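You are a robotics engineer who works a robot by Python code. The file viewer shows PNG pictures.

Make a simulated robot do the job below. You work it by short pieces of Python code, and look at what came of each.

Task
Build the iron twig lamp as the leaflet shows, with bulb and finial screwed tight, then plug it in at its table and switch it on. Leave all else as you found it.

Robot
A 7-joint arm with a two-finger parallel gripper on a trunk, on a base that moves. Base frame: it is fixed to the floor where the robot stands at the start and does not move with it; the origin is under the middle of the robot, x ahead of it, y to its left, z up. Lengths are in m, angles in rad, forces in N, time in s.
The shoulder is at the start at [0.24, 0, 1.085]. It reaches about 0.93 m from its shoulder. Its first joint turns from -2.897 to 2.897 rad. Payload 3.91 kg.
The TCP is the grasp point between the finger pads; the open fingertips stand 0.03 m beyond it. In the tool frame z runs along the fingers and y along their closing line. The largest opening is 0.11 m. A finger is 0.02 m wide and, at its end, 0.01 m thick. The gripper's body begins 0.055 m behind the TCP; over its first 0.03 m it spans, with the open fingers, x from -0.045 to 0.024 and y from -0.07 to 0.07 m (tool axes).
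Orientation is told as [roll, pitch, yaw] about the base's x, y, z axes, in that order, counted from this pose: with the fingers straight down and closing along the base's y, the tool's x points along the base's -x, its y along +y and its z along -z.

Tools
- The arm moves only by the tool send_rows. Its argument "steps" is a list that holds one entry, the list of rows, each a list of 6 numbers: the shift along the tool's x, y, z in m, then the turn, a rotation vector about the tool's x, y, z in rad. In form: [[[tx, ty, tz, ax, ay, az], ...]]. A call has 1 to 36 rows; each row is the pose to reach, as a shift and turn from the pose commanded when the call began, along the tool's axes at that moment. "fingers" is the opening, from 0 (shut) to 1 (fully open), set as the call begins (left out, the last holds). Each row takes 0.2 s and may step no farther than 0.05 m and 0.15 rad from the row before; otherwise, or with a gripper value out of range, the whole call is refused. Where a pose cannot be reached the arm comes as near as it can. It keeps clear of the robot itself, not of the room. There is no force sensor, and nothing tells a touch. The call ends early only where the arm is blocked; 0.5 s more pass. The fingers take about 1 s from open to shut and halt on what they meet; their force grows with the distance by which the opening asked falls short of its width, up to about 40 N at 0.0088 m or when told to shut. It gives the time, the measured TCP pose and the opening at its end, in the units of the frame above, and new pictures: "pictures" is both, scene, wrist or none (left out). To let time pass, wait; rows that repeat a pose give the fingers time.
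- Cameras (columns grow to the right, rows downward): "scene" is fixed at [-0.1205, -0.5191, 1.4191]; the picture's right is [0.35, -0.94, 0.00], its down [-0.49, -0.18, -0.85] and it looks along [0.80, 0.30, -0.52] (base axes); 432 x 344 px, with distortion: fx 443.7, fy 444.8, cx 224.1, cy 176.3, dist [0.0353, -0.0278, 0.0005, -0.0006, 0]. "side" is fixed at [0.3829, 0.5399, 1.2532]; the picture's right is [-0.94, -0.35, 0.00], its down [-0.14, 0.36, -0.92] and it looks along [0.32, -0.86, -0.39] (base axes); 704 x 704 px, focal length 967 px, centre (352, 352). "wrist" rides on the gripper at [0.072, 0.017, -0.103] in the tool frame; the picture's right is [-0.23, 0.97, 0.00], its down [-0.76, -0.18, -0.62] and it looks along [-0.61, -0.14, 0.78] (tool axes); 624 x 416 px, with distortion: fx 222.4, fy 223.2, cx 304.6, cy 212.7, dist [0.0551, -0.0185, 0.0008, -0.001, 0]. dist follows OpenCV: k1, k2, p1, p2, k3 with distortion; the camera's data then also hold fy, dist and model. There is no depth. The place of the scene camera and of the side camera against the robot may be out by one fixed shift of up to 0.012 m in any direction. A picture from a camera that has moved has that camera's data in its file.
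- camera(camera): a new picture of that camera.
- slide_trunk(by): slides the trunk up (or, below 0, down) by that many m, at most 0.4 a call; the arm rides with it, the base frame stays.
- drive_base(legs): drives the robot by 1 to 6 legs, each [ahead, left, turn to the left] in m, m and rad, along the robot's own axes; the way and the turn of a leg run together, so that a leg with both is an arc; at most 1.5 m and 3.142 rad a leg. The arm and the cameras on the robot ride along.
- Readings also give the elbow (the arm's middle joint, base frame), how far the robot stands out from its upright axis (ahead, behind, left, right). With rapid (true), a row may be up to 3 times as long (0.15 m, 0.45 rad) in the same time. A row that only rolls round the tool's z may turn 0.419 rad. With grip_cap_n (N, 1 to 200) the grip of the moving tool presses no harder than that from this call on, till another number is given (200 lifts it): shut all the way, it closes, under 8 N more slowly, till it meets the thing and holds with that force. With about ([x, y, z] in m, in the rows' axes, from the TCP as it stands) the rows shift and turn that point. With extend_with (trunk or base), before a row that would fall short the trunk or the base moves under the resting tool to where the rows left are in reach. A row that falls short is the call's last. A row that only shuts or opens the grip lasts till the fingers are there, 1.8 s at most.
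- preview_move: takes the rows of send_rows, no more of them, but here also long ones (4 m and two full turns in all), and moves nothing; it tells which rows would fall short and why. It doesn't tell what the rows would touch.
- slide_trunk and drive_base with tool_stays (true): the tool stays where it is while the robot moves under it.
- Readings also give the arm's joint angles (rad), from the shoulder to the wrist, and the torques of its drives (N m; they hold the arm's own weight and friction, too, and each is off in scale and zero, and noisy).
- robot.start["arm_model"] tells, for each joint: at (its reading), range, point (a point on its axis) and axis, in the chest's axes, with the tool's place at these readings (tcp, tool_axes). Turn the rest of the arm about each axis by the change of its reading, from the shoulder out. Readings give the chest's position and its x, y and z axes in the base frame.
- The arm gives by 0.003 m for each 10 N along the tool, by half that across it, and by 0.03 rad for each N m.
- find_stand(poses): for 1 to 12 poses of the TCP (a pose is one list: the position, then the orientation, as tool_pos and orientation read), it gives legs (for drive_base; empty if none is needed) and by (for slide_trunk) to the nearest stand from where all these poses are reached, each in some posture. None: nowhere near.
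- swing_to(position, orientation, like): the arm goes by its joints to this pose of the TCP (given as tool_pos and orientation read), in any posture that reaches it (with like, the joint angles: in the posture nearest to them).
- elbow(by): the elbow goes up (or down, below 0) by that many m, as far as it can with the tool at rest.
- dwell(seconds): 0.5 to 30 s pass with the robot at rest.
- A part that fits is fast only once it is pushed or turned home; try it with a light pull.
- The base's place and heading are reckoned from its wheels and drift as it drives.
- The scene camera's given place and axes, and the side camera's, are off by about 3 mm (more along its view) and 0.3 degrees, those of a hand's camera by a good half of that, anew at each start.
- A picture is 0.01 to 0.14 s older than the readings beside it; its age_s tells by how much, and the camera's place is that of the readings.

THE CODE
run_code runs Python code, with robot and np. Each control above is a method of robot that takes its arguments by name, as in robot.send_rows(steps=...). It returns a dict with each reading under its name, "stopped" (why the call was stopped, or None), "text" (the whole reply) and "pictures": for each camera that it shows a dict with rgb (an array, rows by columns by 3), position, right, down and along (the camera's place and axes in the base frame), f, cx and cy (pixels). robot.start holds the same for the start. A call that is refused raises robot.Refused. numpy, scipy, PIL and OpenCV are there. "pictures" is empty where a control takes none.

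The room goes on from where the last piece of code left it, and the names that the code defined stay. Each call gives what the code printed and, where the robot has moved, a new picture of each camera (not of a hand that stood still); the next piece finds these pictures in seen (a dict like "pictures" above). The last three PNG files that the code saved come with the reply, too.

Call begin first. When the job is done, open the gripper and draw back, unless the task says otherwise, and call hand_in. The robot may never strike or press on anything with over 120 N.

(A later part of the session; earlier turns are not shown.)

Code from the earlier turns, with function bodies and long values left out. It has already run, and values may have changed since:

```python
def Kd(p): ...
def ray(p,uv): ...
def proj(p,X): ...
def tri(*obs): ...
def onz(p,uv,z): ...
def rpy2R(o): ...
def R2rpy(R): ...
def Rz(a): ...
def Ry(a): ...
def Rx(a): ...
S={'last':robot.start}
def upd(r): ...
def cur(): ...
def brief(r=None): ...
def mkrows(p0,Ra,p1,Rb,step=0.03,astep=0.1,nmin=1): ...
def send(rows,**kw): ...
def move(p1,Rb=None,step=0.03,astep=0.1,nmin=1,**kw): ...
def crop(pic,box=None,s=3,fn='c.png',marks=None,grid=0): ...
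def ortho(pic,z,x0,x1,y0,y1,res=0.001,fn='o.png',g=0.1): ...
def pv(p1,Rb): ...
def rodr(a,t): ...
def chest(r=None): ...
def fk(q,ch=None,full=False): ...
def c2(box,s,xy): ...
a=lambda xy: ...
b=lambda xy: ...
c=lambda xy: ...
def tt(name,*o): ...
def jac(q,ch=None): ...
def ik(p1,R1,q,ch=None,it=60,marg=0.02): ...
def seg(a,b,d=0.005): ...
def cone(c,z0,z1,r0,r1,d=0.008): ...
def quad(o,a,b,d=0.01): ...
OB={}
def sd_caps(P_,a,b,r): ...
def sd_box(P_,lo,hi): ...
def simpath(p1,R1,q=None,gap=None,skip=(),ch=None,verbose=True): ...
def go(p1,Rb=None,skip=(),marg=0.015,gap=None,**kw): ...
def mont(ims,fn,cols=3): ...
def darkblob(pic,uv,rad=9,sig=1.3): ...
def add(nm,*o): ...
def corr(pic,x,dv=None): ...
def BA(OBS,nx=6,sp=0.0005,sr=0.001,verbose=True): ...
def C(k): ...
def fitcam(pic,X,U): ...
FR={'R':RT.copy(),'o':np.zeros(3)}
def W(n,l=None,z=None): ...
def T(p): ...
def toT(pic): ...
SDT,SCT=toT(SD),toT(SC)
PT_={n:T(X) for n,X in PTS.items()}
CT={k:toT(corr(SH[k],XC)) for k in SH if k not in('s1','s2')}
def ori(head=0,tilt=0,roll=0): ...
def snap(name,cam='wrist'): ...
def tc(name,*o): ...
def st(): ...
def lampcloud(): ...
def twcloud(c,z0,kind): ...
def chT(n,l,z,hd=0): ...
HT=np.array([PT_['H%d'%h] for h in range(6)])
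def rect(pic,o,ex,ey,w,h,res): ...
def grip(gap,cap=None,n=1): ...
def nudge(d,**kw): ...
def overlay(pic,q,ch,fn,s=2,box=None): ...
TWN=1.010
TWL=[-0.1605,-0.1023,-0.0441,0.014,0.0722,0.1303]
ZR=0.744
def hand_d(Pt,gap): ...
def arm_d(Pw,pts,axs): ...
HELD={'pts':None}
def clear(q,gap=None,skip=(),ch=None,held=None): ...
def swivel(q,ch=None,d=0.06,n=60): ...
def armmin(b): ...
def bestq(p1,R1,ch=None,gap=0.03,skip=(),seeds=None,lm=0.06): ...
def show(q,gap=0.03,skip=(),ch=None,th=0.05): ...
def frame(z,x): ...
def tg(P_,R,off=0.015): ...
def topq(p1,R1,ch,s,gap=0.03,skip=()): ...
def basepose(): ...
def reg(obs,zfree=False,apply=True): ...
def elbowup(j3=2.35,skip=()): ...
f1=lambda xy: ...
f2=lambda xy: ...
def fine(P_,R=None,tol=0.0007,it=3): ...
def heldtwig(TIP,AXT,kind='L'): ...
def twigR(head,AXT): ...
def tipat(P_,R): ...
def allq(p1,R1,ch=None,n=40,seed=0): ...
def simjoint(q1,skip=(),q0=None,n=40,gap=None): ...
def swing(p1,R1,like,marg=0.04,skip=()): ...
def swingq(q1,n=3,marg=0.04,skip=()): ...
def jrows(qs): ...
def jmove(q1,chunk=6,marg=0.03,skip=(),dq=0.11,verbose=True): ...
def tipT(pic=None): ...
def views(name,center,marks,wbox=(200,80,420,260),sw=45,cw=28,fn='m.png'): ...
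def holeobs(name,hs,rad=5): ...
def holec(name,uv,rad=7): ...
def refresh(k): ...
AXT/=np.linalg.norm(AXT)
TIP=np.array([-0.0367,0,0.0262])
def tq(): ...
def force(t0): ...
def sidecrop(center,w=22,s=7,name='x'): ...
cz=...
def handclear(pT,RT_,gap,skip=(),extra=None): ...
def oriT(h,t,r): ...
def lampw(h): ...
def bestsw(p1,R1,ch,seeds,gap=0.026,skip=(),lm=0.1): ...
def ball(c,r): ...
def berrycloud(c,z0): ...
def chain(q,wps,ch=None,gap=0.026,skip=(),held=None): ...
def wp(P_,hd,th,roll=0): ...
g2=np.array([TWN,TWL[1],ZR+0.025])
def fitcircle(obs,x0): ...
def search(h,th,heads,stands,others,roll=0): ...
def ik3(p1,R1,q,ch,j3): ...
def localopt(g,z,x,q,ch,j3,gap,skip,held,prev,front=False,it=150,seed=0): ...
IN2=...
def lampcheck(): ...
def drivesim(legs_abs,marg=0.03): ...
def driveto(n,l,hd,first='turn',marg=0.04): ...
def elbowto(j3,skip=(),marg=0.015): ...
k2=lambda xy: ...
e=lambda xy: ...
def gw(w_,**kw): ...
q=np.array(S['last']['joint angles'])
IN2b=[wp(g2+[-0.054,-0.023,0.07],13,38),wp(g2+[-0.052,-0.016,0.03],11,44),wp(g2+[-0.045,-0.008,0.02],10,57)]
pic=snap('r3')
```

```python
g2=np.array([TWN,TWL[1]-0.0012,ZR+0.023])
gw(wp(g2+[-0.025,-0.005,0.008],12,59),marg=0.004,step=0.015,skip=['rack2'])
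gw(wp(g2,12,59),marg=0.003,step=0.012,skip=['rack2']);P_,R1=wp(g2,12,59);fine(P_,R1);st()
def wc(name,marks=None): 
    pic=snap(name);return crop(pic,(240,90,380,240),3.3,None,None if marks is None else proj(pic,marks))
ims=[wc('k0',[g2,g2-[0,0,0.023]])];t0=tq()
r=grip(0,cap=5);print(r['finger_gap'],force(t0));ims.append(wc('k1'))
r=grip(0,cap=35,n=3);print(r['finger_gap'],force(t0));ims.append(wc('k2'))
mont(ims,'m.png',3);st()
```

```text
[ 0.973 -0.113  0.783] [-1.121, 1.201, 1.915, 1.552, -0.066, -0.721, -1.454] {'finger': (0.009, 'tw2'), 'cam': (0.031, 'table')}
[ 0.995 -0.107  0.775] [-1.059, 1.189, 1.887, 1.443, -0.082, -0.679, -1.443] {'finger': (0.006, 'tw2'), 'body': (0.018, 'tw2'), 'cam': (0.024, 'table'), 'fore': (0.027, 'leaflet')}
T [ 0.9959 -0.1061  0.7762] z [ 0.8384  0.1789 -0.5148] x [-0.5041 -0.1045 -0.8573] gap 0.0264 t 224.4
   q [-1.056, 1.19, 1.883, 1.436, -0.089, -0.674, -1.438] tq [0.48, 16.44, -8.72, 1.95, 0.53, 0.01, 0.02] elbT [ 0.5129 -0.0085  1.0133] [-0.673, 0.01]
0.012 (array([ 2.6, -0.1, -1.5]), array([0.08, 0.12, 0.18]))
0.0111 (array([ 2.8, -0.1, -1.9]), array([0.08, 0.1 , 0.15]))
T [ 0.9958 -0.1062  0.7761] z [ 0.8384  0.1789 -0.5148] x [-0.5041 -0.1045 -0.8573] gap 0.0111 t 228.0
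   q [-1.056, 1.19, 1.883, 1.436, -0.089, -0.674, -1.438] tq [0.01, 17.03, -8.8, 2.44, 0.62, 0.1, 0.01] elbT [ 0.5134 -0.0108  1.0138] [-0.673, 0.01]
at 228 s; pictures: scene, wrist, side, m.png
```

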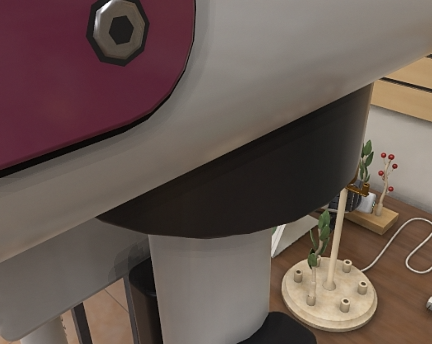

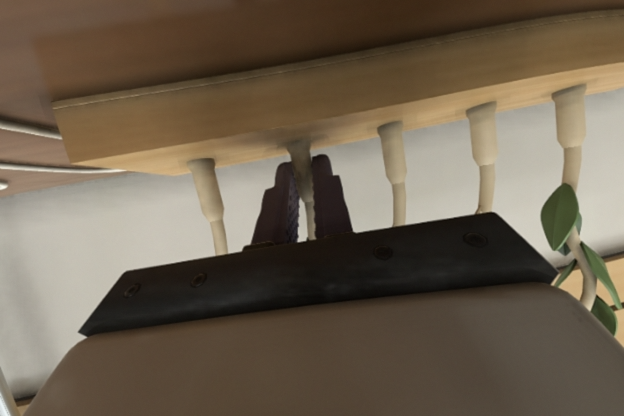

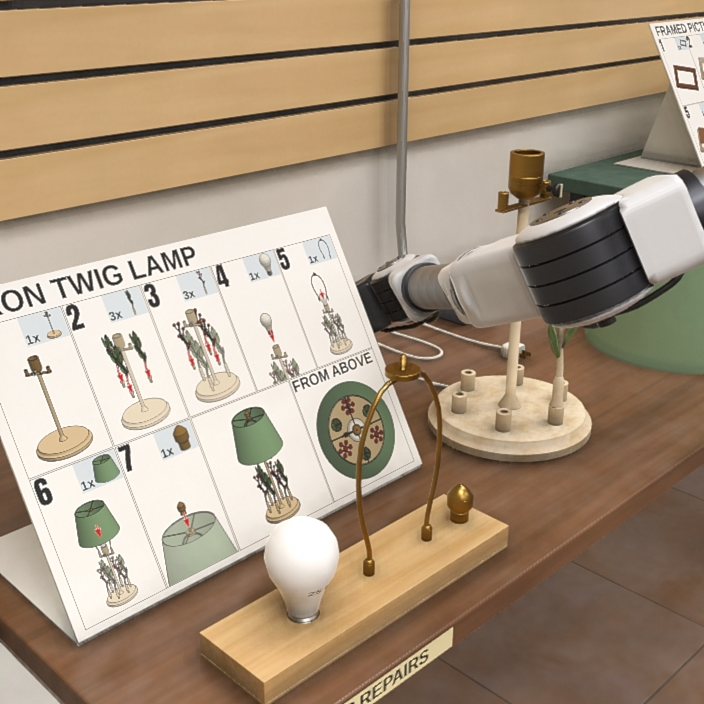

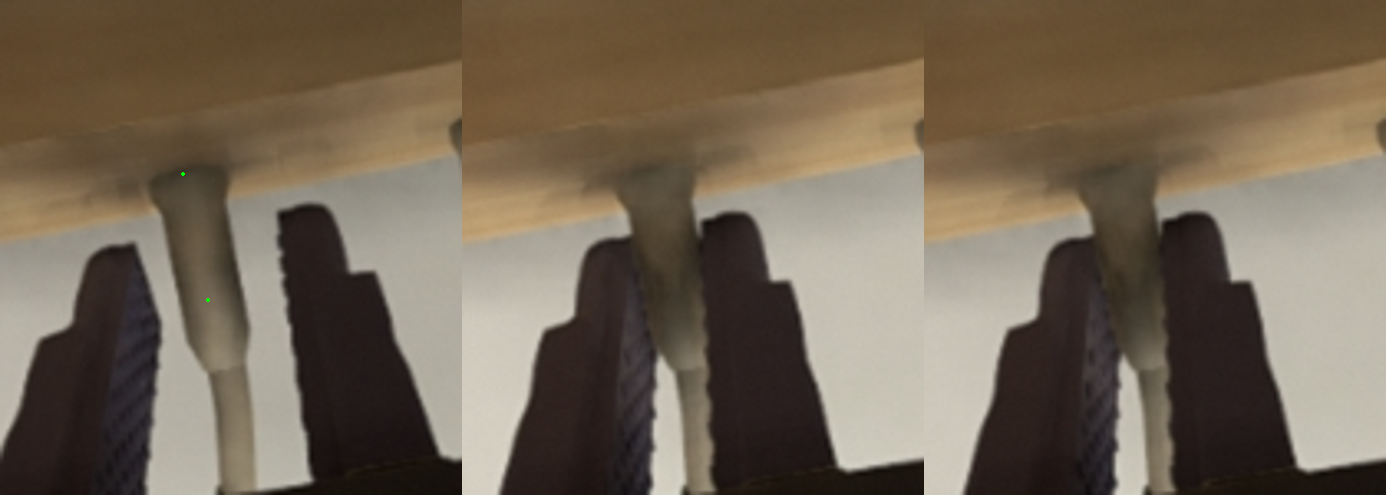

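```python
def setheld(foot,name,kind):
    global TIP,AXT
    p,R=CT[name]['toolT'];TIP=R.T@(np.array(foot)-[0,0,0.018]-p);TIP[1]=0;AXT=R.T@np.array([0,0,1.]);AXT[1]=0;AXT/=np.linalg.norm(AXT)
    HELD['pts']=heldtwig(TIP,AXT,kind);print('TIP',TIP,AXT)
setheld([TWN,TWL[1],ZR+0.001],'k2','L');OB.pop('tw2');ims=[]
for dz in(0.006,0.008,0.007,0.007):
    r=nudge([0,0,dz],step=0.005);print(T(r['tool_pos']),r['finger_gap'],force(t0));ims.append(wc('k3'))
    if r['finger_gap']<0.009 or abs(force(t0)[0][2])>12:break
mont(ims,'m.png',4)
```

```text
TIP [0.0345 0.     0.0379] [-0.8573  0.     -0.5148]
[ 0.9956 -0.1054  0.783 ] 0.0111 (array([-0.3,  0.1, -1.3]), array([ 0. , -0.1,  0. ]))
[ 0.9942 -0.106   0.7912] 0.0111 (array([ 4.7, -1.1, -2.9]), array([0.17, 0.14, 0.32]))
[ 0.9929 -0.1073  0.7974] 0.0111 (array([ 1.6, -0.3, -1.8]), array([ 0.08, -0.01,  0.13]))
[ 0.9938 -0.1064  0.8046] 0.0111 (array([ 3.3, -0.3, -3.3]), array([ 0.11, -0.03,  0.16]))
at 232 s; pictures: scene, wrist, side, m.png
```

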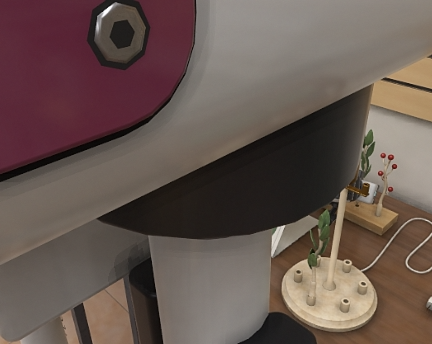

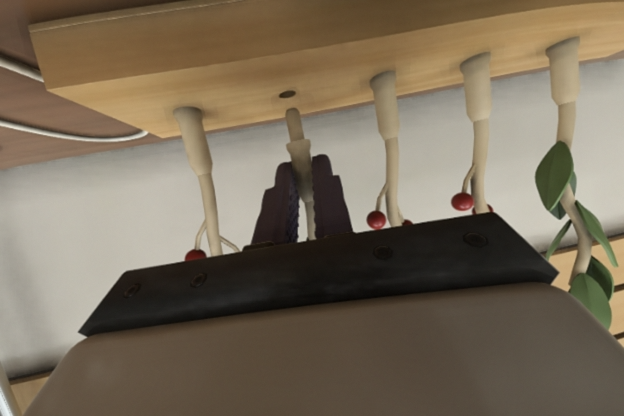

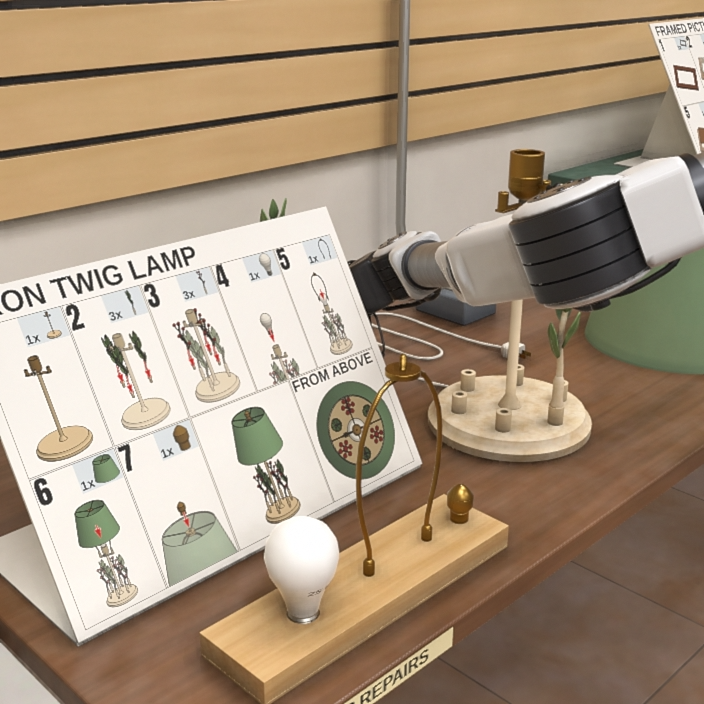

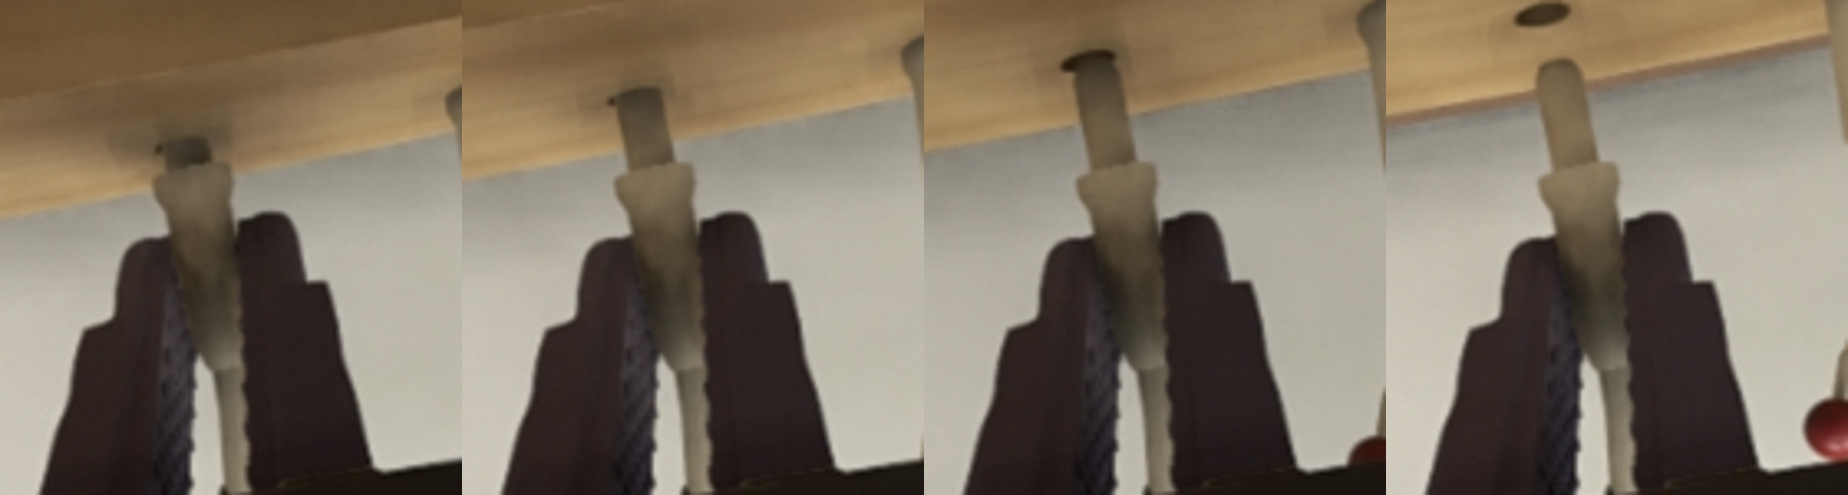

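```python
g2=np.array([TWN,TWL[1],ZR+0.024])
OUT2=[wp(g2+[-0.007,0.002,0.045],11.5,59),wp(g2+[-0.007,0.002,0.095],11.5,59),wp(g2+[0.0,0.002,0.125],13,55),wp(g2+[0.015,0.002,0.16],13,50),wp(g2+[0.018,0,0.22],14,50),wp(g2+[0.0,-0.04,0.34],16,57)]
chain(np.array(S['last']['joint angles']),OUT2,None,0.012,['rack2'],HELD['pts'])
for w_ in OUT2: gw(w_,marg=0.007,step=0.018,astep=0.06,skip=['rack2'])
st();lampcheck();wc('k4').save('c.png')
```

```text
ok   [ 0.989 -0.103  0.822] [-1.1   1.28  1.88  1.55 -0.19 -0.71 -1.41] elb [0.51 0.01 1.04] {'finger': (0.016, 'tw3'), 'body': (0.016, 'tw1'), 'wrist': (0.032, 'leaflet'), 'fore': (0.033, 'leaflet'), 'held': (0.012, 'tw1')}
ok   [ 0.989 -0.103  0.872] [-1.12  1.38  1.85  1.63 -0.3  -0.76 -1.38] elb [0.51 0.02 1.08] {'finger': (0.013, 'tw3'), 'body': (0.01, 'tw1'), 'wrist': (0.028, 'leaflet'), 'held': (0.013, 'tw1')}
ok   [ 0.996 -0.103  0.903] [-1.08  1.48  1.84  1.62 -0.5  -0.8  -1.32] elb [0.52 0.02 1.12] {'finger': (0.01, 'tw1'), 'body': (0.018, 'leaflet'), 'wrist': (0.028, 'leaflet'), 'held': (0.021, 'tw3')}
ok   [ 1.012 -0.103  0.939] [-1.02  1.6   1.82  1.56 -0.78 -0.8  -1.19] elb [0.54 0.01 1.16] {'finger': (0.009, 'tw1'), 'body': (0.015, 'leaflet'), 'wrist': (0.031, 'leaflet'), 'held': (0.031, 'tw1')}
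ok   [ 1.015 -0.105  0.999] [-1.02  1.69  1.76  1.57 -0.9  -0.86 -1.15] elb [0.54 0.01 1.19] {'finger': (0.03, 'tw3'), 'body': (0.031, 'leaflet'), 'held': (0.034, 'tw1')}
ok   [ 0.996 -0.146  1.117] [-1.04  1.84  1.62  1.73 -0.89 -1.   -1.28] elb [0.53 0.   1.25] {}
[ 0.99  -0.101  0.821] [-1.103, 1.279, 1.876, 1.552, -0.187, -0.716, -1.4] {'finger': (0.015, 'tw3'), 'body': (0.022, 'tw1'), 'wrist': (0.031, 'leaflet'), 'fore': (0.033, 'leaflet'), 'held': (0.015, 'tw1')}
[ 0.989 -0.104  0.873] [-1.115, 1.391, 1.857, 1.639, -0.3, -0.763, -1.386] {'finger': (0.016, 'tw1'), 'body': (0.02, 'tw1'), 'wrist': (0.029, 'leaflet'), 'held': (0.016, 'tw1')}
[ 0.997 -0.104  0.903] [-1.079, 1.477, 1.829, 1.627, -0.492, -0.801, -1.323] {'finger': (0.009, 'tw1'), 'body': (0.018, 'leaflet'), 'wrist': (0.03, 'leaflet'), 'held': (0.029, 'tw1')}
[ 1.012 -0.105  0.938] [-1.021, 1.595, 1.813, 1.56, -0.782, -0.806, -1.187] {'finger': (0.02, 'tw1'), 'body': (0.024, 'leaflet'), 'held': (0.032, 'tw1')}
[ 1.017 -0.104  1.   ] [-1.018, 1.705, 1.763, 1.567, -0.922, -0.85, -1.143] {}
[ 0.995 -0.148  1.116] [-1.045, 1.854, 1.621, 1.738, -0.892, -1.014, -1.293] {}
T [ 0.9947 -0.1479  1.1162] z [ 0.805   0.2414 -0.542 ] x [-0.521  -0.1495 -0.8404] gap 0.0111 t 239.0
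   q [-1.045, 1.854, 1.621, 1.738, -0.892, -1.014, -1.293] tq [0.09, 16.3, -9.62, -2.18, 0.95, 0.36, -0.02] elbT [ 0.5276 -0.0005  1.2512] [-0.669, 0.014]
[('socket', 0, 0, 0.79), ('base', 0, 0, 0.99), ('leaflet', 0, 0, 0.99), ('rack1', 0, 0, 1.0)]
at 239 s; pictures: scene, wrist, side, c.png
```

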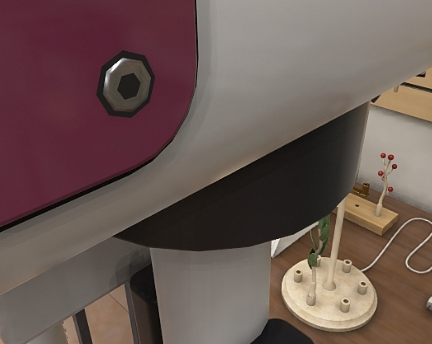

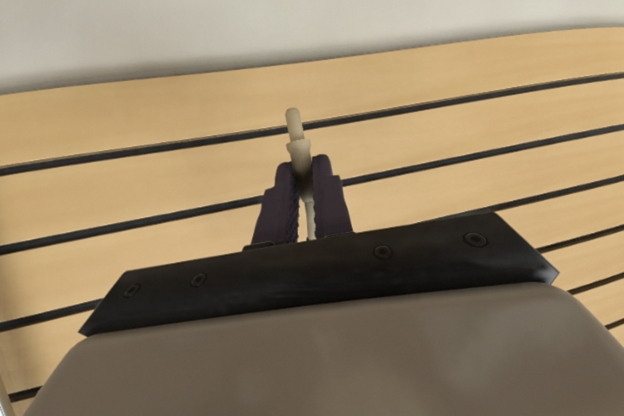

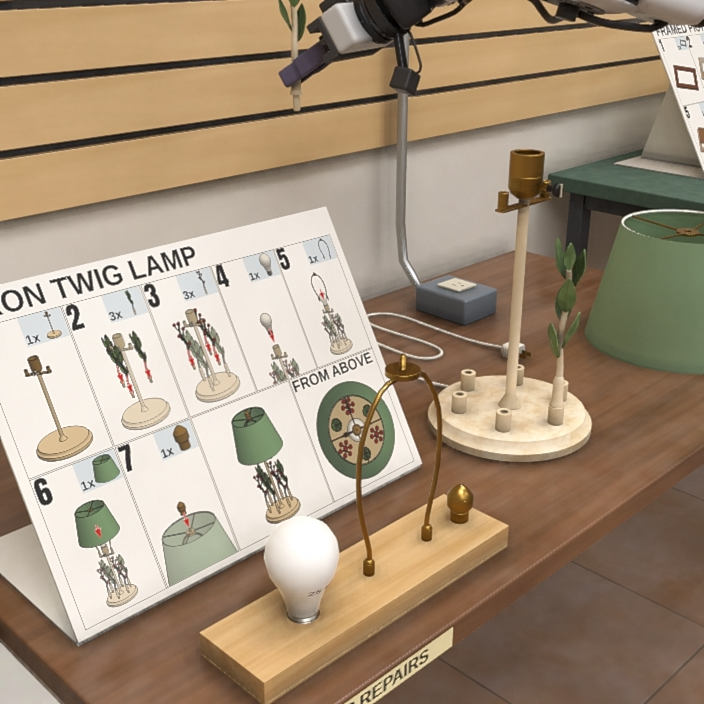

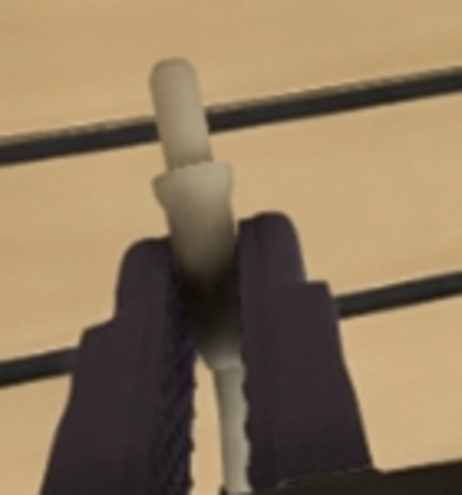

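```python
def wt(P_,hd): R1=twigR(hd,AXT);return T(W(P_)-R1@TIP),R1
def twigR(head,AXT):
    zt=np.array([0,0,1.]);h=zt-AXT*(AXT@zt);h/=np.linalg.norm(h)
    return FR['R']@Rz(np.radians(head))@np.c_[h,np.cross(AXT,h),AXT].T
P5=[wt((0.85,-0.40,1.05),30),wt((0.76,-0.32,0.95),50),wt((0.755,-0.295,0.80),55),wt(HT[5]+[0,0,0.012],55),wt(HT[5]-[0,0,0.018],55)]
for s in[(0.04,-0.62,0),(0.03,-0.55,0),(0.04,-0.72,0)]:
    print(s);chain(np.array(S['last']['joint angles']),P5,chT(s[0],s[1],1.155,s[2]),0.012,[],HELD['pts'])
```

```text
(0.04, -0.62, 0)
ok   [ 0.837 -0.407  1.099] [-1.34  1.86  1.61  2.07 -0.76 -1.19 -1.54] elb [ 0.39 -0.29  1.26] {}
ok   [ 0.751 -0.331  0.999] [-1.46  1.75  1.81  2.19 -0.53 -1.43 -1.83] elb [ 0.35 -0.27  1.21] {}
ok   [ 0.747 -0.307  0.849] [-1.38  1.51  2.09  1.99 -0.24 -1.41 -1.99] elb [ 0.38 -0.27  1.12] {'held': (0.03, 'lamp')}
ok   [ 0.74  -0.279  0.83 ] [-1.42  1.5   2.12  1.94 -0.2  -1.33 -1.99] elb [ 0.36 -0.27  1.11] {'body': (0.027, 'L3'), 'held': (0.01, 'lamp')}
ok   [ 0.74  -0.279  0.8  ] [-1.4   1.45  2.16  1.89 -0.15 -1.31 -2.02] elb [ 0.37 -0.27  1.09] {'finger': (0.033, 'lamp'), 'body': (0.027, 'L3'), 'held': (0.019, 'lamp')}
(0.03, -0.55, 0)
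ok   [ 0.837 -0.407  1.099] [-1.19  1.88  1.62  2.09 -0.77 -1.33 -1.65] elb [ 0.43 -0.25  1.26] {}
ok   [ 0.751 -0.331  0.999] [-1.29  1.77  1.83  2.23 -0.59 -1.58 -1.95] elb [ 0.4  -0.22  1.22] {}
ok   [ 0.747 -0.307  0.849] [-1.21  1.55  2.12  2.04 -0.31 -1.56 -2.12] elb [ 0.42 -0.22  1.13] {'held': (0.03, 'lamp')}
ok   [ 0.74  -0.279  0.83 ] [-1.26  1.54  2.17  2.   -0.27 -1.48 -2.13] elb [ 0.41 -0.22  1.12] {'body': (0.027, 'L3'), 'held': (0.01, 'lamp')}
ok   [ 0.74  -0.279  0.8  ] [-1.24  1.49  2.21  1.94 -0.22 -1.46 -2.15] elb [ 0.41 -0.22  1.1 ] {'finger': (0.033, 'lamp'), 'body': (0.027, 'L3'), 'held': (0.019, 'lamp')}
(0.04, -0.72, 0)
ok   [ 0.837 -0.407  1.099] [-1.48  1.83  1.62  1.93 -0.79 -0.98 -1.36] elb [ 0.35 -0.38  1.25] {}
ok   [ 0.751 -0.331  0.999] [-1.6   1.69  1.78  2.02 -0.51 -1.2  -1.64] elb [ 0.3  -0.36  1.19] {}
ok   [ 0.747 -0.307  0.849] [-1.54  1.44  2.    1.82 -0.2  -1.17 -1.79] elb [ 0.32 -0.37  1.1 ] {'held': (0.03, 'lamp')}
ok   [ 0.74  -0.279  0.83 ] [-1.56  1.43  2.03  1.75 -0.17 -1.09 -1.79] elb [ 0.32 -0.37  1.09] {'body': (0.027, 'L3'), 'held': (0.01, 'lamp')}
ok   [ 0.74  -0.279  0.8  ] [-1.54  1.37  2.06  1.7  -0.12 -1.07 -1.81] elb [ 0.32 -0.37  1.07] {'finger': (0.033, 'lamp'), 'body': (0.027, 'L3'), 'held': (0.019, 'lamp')}
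at 239 s; pictures: none, as the robot has not moved
```

```python
driveto(0.05,-0.60,0.0);st()
gw(wt((0.85,-0.40,1.05),30),marg=0.03);gw(wt((0.77,-0.335,0.93),50),marg=0.025);gw(wt((0.77,-0.32,0.82),55),marg=0.02,step=0.025)
robot.dwell(seconds=0.5);pic=snap('j0');tp,ax=tipT()
crop(pic,(180,20,480,220),4.5,marks=proj(pic,np.vstack([HT,tp,tp+ax*0.018])),grid=20);print(np.round(proj(pic,HT),1))
```

```text
drive clearance {}
drive None [ 0.047 -0.602 -0.008]
T [ 0.9603 -0.4737  1.1157] z [ 0.807   0.2366 -0.5411] x [-0.5209 -0.1467 -0.8409] gap 0.0111 t 242.1
   q [-1.045, 1.854, 1.621, 1.738, -0.892, -1.014, -1.293] tq [-0.07, 16.37, -9.95, -2.02, 0.79, 0.36, 0.04] elbT [ 0.4935 -0.3237  1.2535] [-0.668, 0.015]
[ 0.836 -0.409  1.1  ] [-1.346, 1.878, 1.593, 2.119, -0.77, -1.23, -1.571] {}
[ 0.762 -0.344  0.979] [-1.4, 1.721, 1.855, 2.208, -0.496, -1.491, -1.897] {}
[ 0.762 -0.331  0.869] [-1.319, 1.548, 2.054, 2.056, -0.307, -1.513, -2.019] {}
[[352.9  69.1]
 [408.4  65.4]
 [492.   24.2]
 [556.1 -44.5]
 [475.4 -63.2]
 [353.7  24.7]]
at 248 s; pictures: scene, wrist, side, c.png
```

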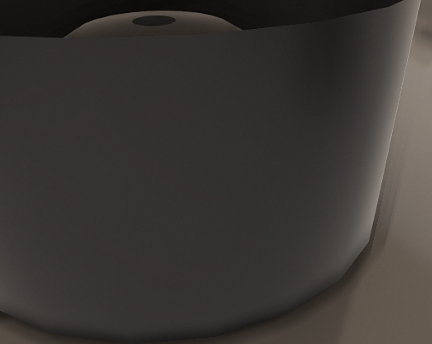

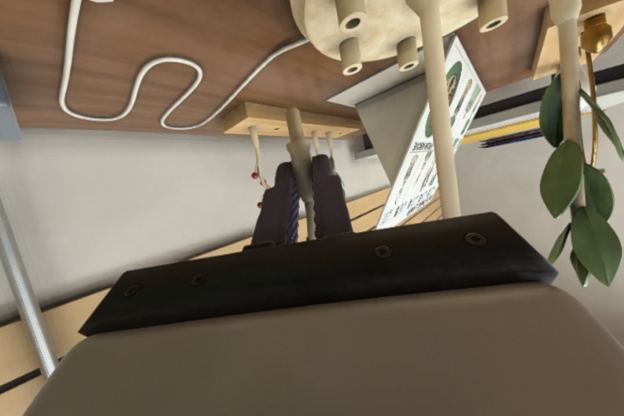

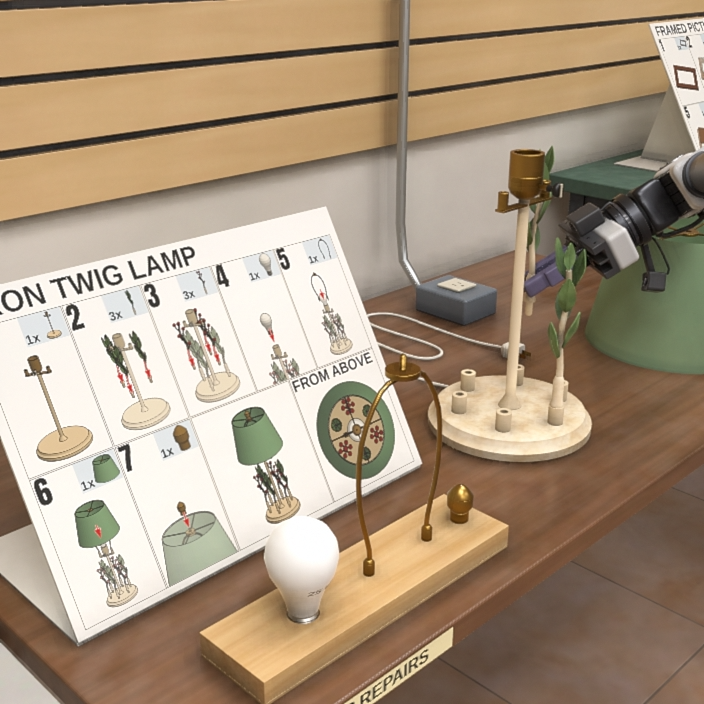

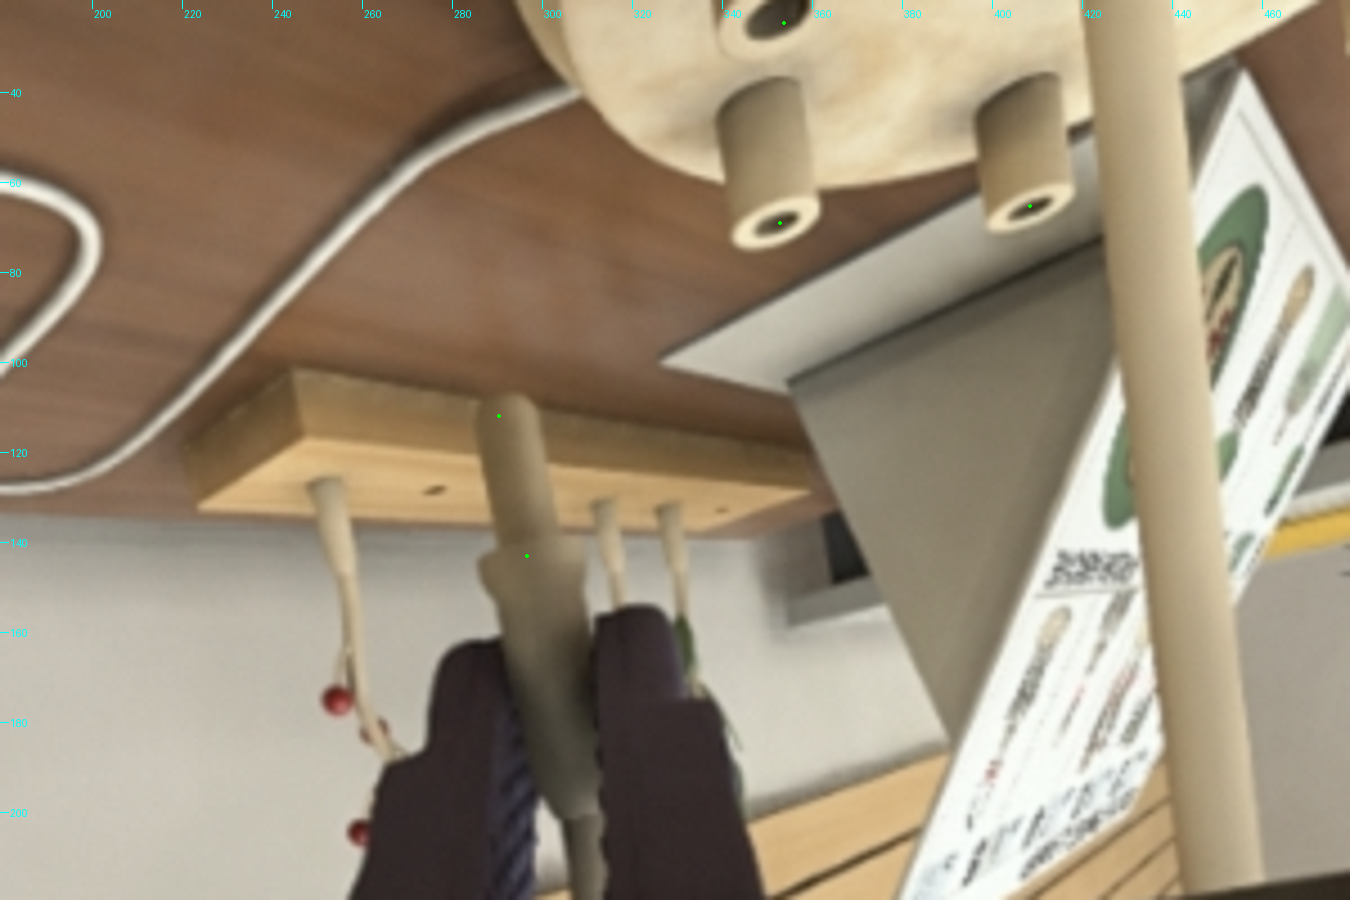

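```python
ob=[('j0',HT[h],holec('j0',proj(CT['j0'],HT[h]),3)) for h in(5,0,1,2)];print([np.round(o_[2],1) for o_ in ob]);reg(ob)
gw(wt((0.745,-0.297,0.776),55),marg=0.012,step=0.015);robot.dwell(seconds=0.5)
tp,ax=tipT();print(tp,ax)
views('j1',tp+[0,0.01,0.005],np.vstack([HT,tp,tp+ax*0.018]),wbox=(270,70,420,190),sw=22,cw=18)
crop(CT['j1s'],(490,170,590,390),5,'c2.png',proj(SDT,tp+np.outer([0,0.018,0.054,0.1,0.15,0.2],ax)),20)
```

```text
[array([355.8,  20.8]), array([352.3,  69.2]), array([408.6,  65.8]), array([493.5,  23.8])]
reg mm/mrad [ 1.3  1.5 -0.  15.7] res [-0.   0.6  1.  -1.4 -0.1 -1.2 -0.6 -0.4]
[ 0.737 -0.31   0.824] [-1.386, 1.499, 2.164, 2.042, -0.183, -1.447, -2.061] {'held': (0.03, 'lamp')}
[ 0.7458 -0.2976  0.7754] [ 0.0008 -0.0006  1.    ]
(np.float64(507.0), np.float64(332.0), np.float64(551.0), np.float64(376.0)) 14.318181818181818
(np.float64(355.0), np.float64(267.0), np.float64(391.0), np.float64(303.0)) 17.5
at 250 s; pictures: scene, wrist, side, m.png, c2.png
```

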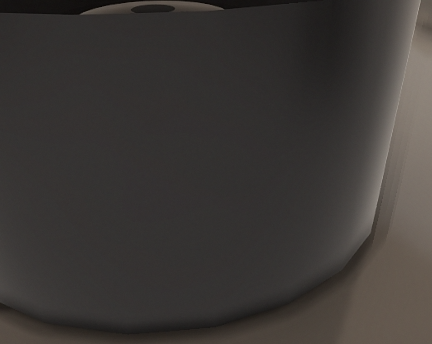

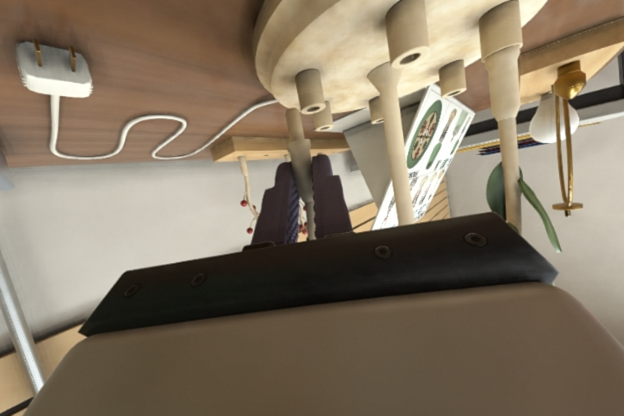

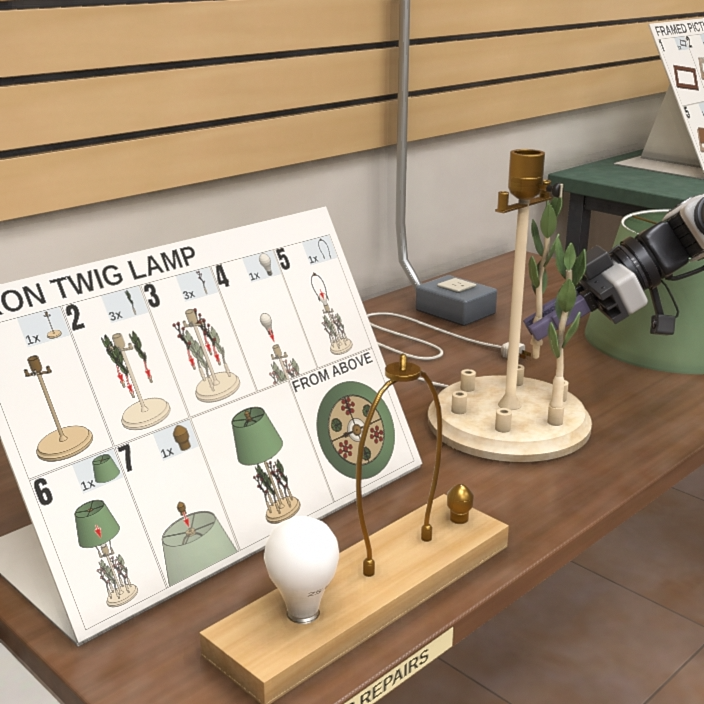

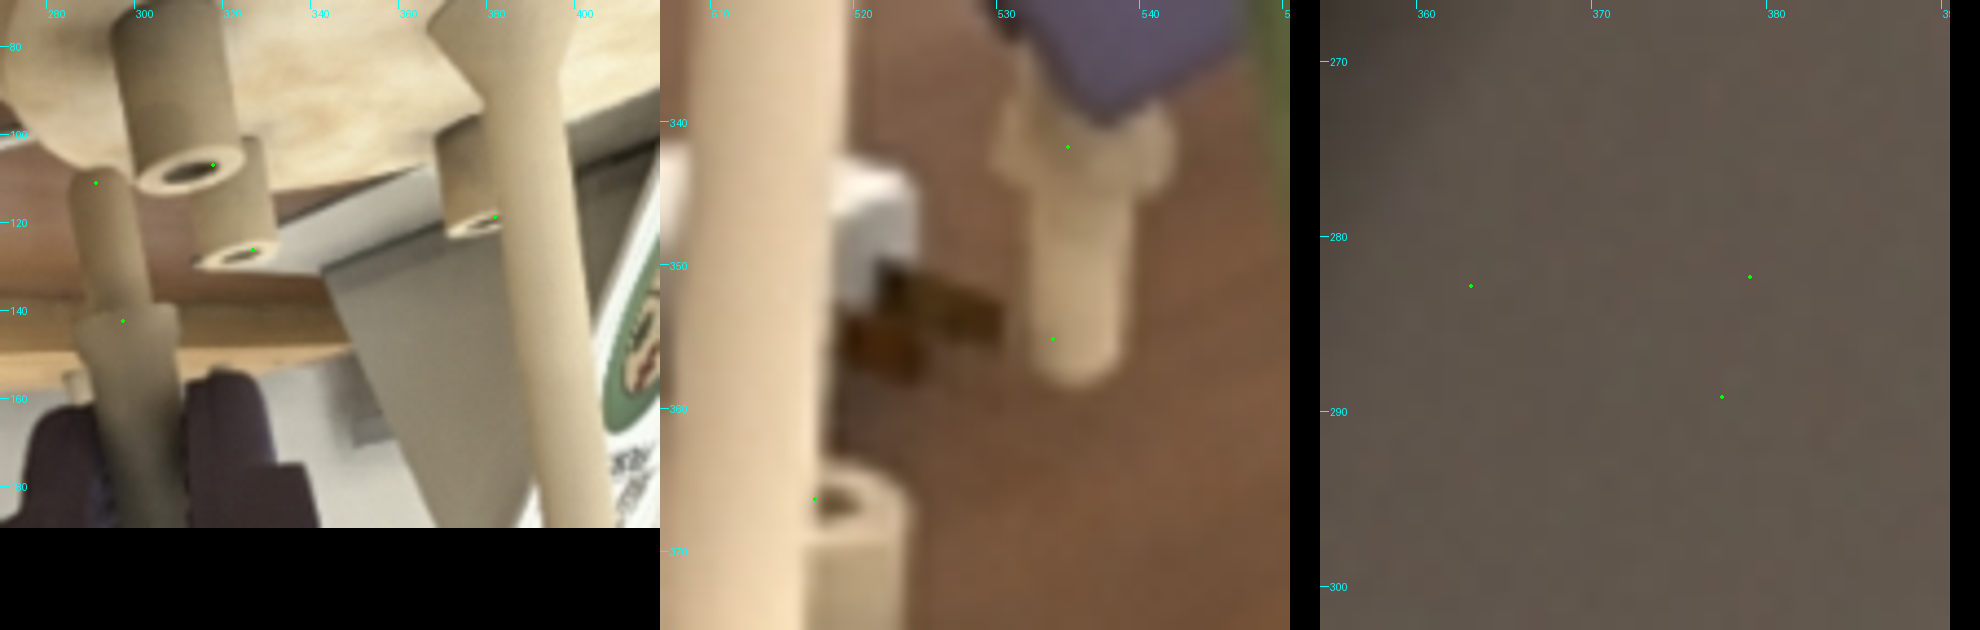

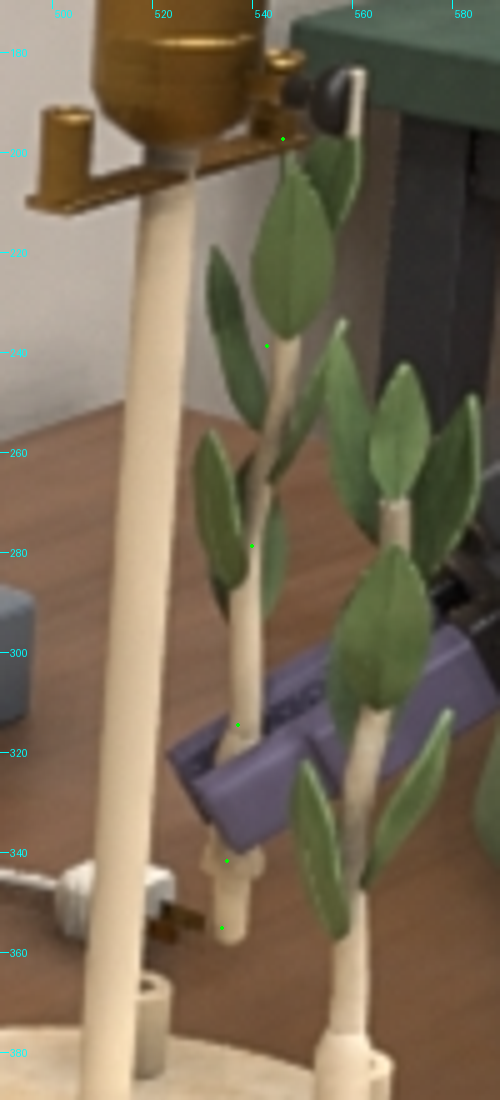

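```python
PT_['hole2']=np.array([TWN,TWL[1],0.7448])
ob=[('j0',HT[0],(352.0,69.2)),('j0',HT[1],(408.6,65.8)),('j0',PT_['hole6'],(339.8,133)),('j0',PT_['hole2'],(275.9,128.4)),('j1',HT[5],(312.3,108.7)),('j1',HT[0],(323.7,128))]
reg([(k,X,np.array(u)) for k,X,u in ob]);print(proj(CT['j1'],HT))
crop(CT['j1'],(280,20,500,140),6,marks=proj(CT['j1'],HT),grid=20)
tp,ax=tipT();print(tp,ax,proj(SDT,tp),proj(SDT,HT[5]))
```

```text
reg mm/mrad [ -1.4  -0.5  -0.  -17.6] res [-1.8 -0.1 -2.3 -0.5  0.2 -0.5 -0.4  0.1  0.5  0.3  0.7 -0.8]
[[324.3954 127.2476]
 [379.8778 119.3458]
 [452.9315  92.1195]
 [500.8657  52.3976]
 [409.0044  57.7758]
 [312.7635 108.9619]]
[ 0.7415 -0.2963  0.7754] [ 0.0008 -0.0006  1.    ] [536.1594 356.392 ] [517.3108 366.3622]
at 250 s; pictures: c.png
```

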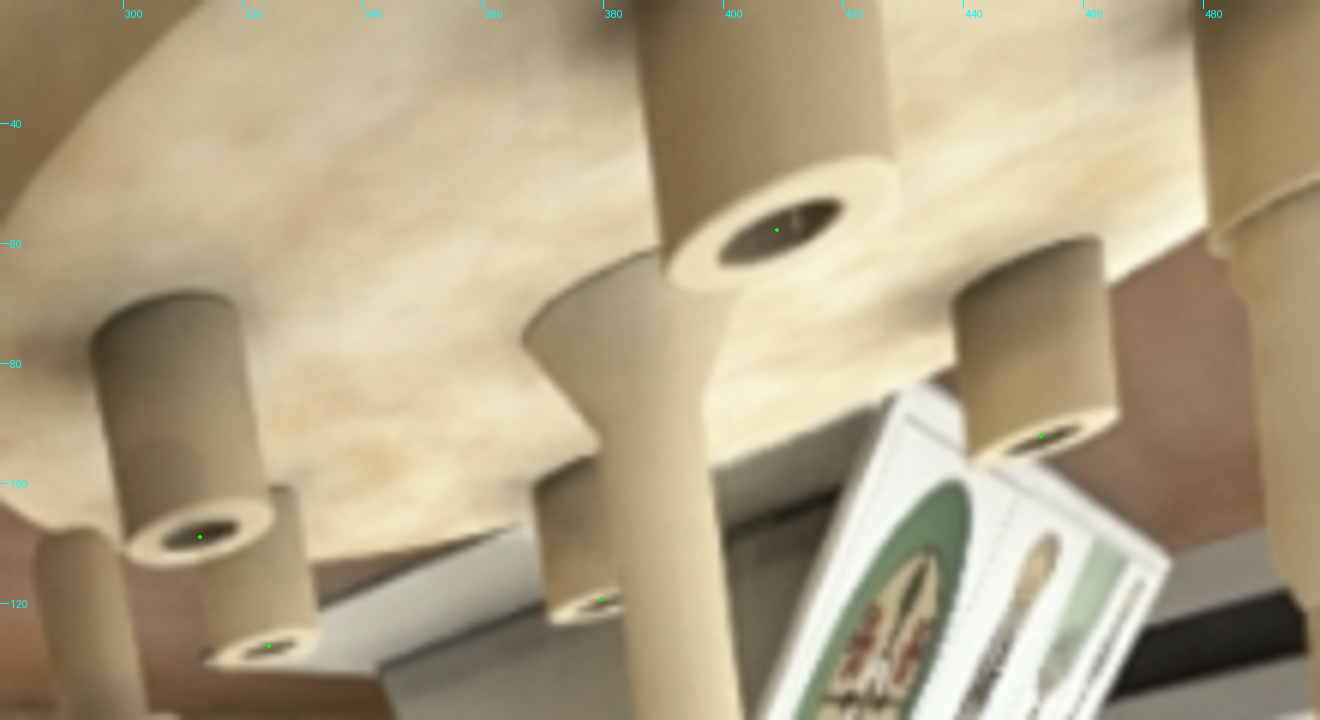

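```python
TIP=TIP-AXT*0.001+[0,0.0005,0]
gw(wt(HT[5]+[0,0,0.005],55),marg=0.003,step=0.012);P_,R1=wt(HT[5]+[0,0,0.003],55);fine(P_,R1);robot.dwell(seconds=0.5)
tp,ax=tipT();print(tp-HT[5],ax)
views('j2',HT[5]+[0,0,0.005],np.vstack([HT,tp,tp+ax*0.018]),wbox=(255,70,335,150),sw=18,cw=18)
```

```text
[ 0.741 -0.279  0.824] [-1.401, 1.515, 2.161, 1.979, -0.197, -1.37, -2.046] {'body': (0.028, 'L3'), 'held': (0.016, 'lamp')}
[ 0.0016 -0.0003  0.0033] [0.0006 0.0008 1.    ]
(np.float64(500.0), np.float64(345.0), np.float64(536.0), np.float64(381.0)) 17.5
(np.float64(346.0), np.float64(263.0), np.float64(382.0), np.float64(299.0)) 17.5
at 253 s; pictures: scene, wrist, side, m.png
```

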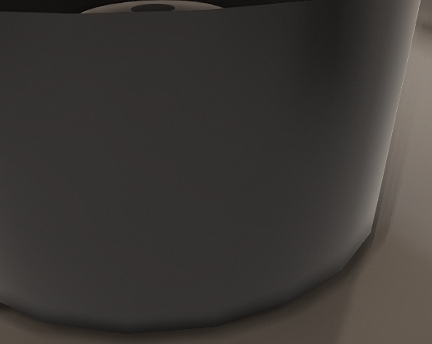

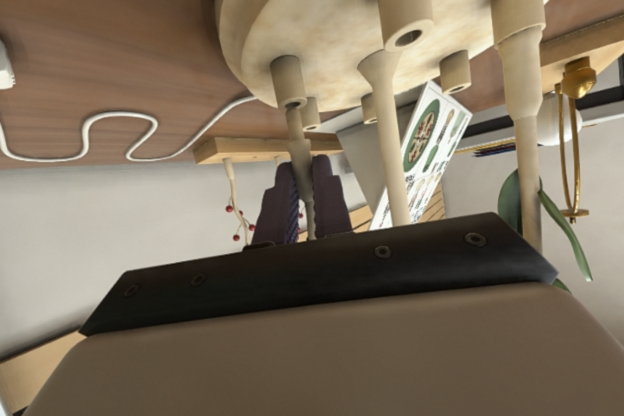

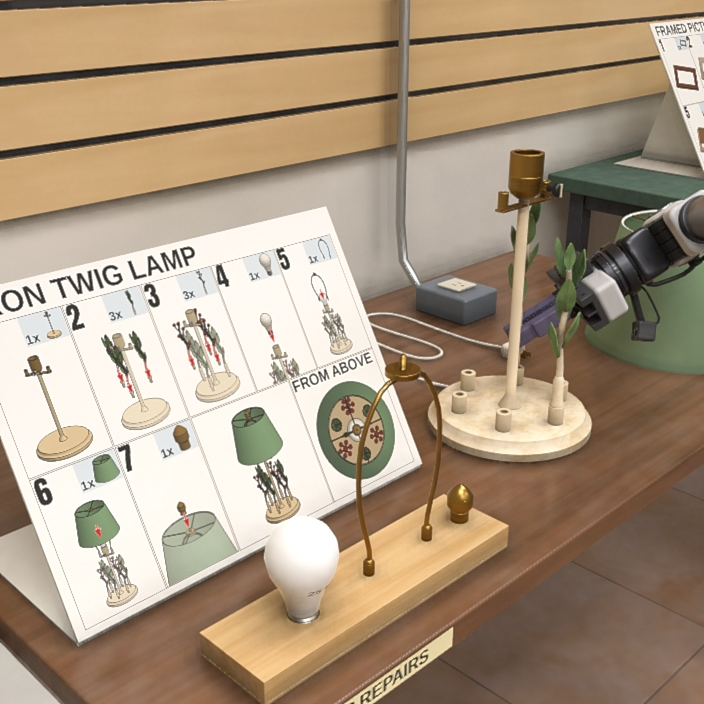

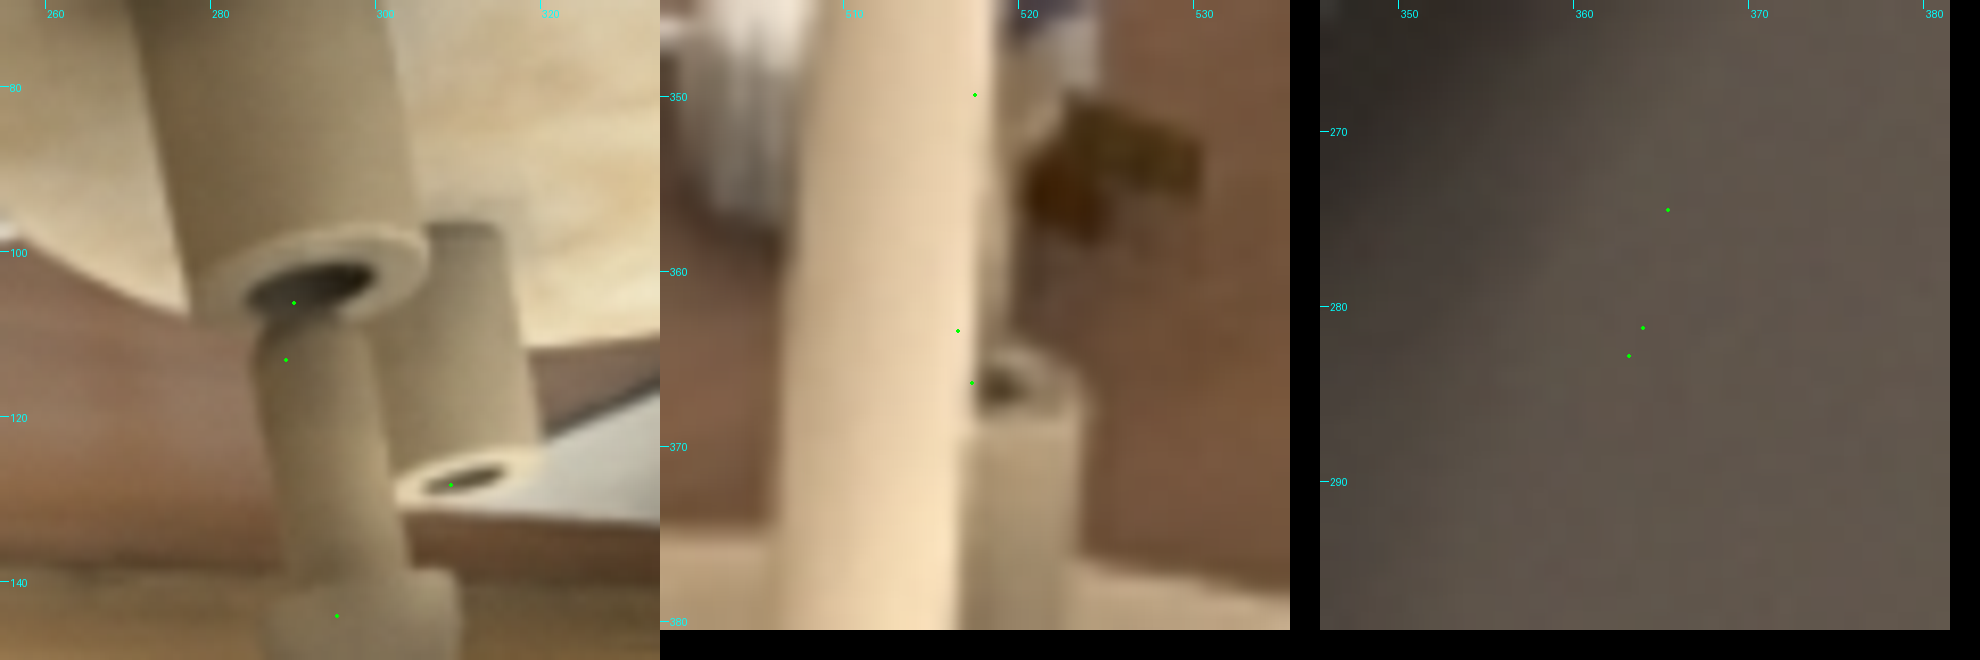

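```python
def wz(name='x',box=(255,70,335,150)): return crop(snap(name),box,4.5,None)
def insert(h,steps=(0.003,0.003,0.003,0.004,0.004,0.003,0.002,0.002,0.002,0.002,0.002,0.002,0.002),box=(255,70,335,150)):
    """go down till the push is 14 N; stop early if the peg is held up on the rim"""
    global t0,cz
    t0=tq();cz=0;ims=[wz(box=box)];z0=tipT()[0][2]
    for dz in steps:
        nudge([0,0,-dz],step=0.004);cz+=dz;F=force(t0)[0];d=tipT()[0]-HT[h];print(round(cz,4),d,F);ims.append(wz(box=box))
        if d[2]>-0.012 and (F[2]>7 or np.hypot(*F[:2])>9): print('HELD UP');mont(ims,'m.png',5);return False
        if F[2]>14: mont(ims,'m.png',5);return True
    mont(ims,'m.png',5);return False
nudge([-0.0014,-0.0004,0]);okk=insert(5);print(okk)
```

```text
0.003 [-0.0009 -0.0029  0.0006] [-1.1  0.   0.9]
0.006 [-0.0002 -0.0006 -0.0029] [ 0.5  0.4 -0.9]
0.009 [-0.0009 -0.0013 -0.0048] [ 0.9  0.5 -0.3]
0.013 [-0.001  -0.0017 -0.01  ] [-1.3  0.3  1.1]
0.017 [-0.0005  0.0003 -0.0132] [-0.1  0.5  0.2]
0.02 [-0.     -0.0009 -0.0158] [ 1.2  1.8 -0.2]
0.022 [-0.0017  0.0004 -0.0169] [2.5 0.7 2.2]
0.024 [-0.0004 -0.001  -0.0171] [-0.1  0.1  5.2]
0.026 [-0.0005 -0.001  -0.0171] [ 2.1 -0.6 11.7]
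0.028 [-0.0004 -0.001  -0.0172] [-1.1  0.2 17. ]
True
at 258 s; pictures: scene, wrist, side, m.png
```

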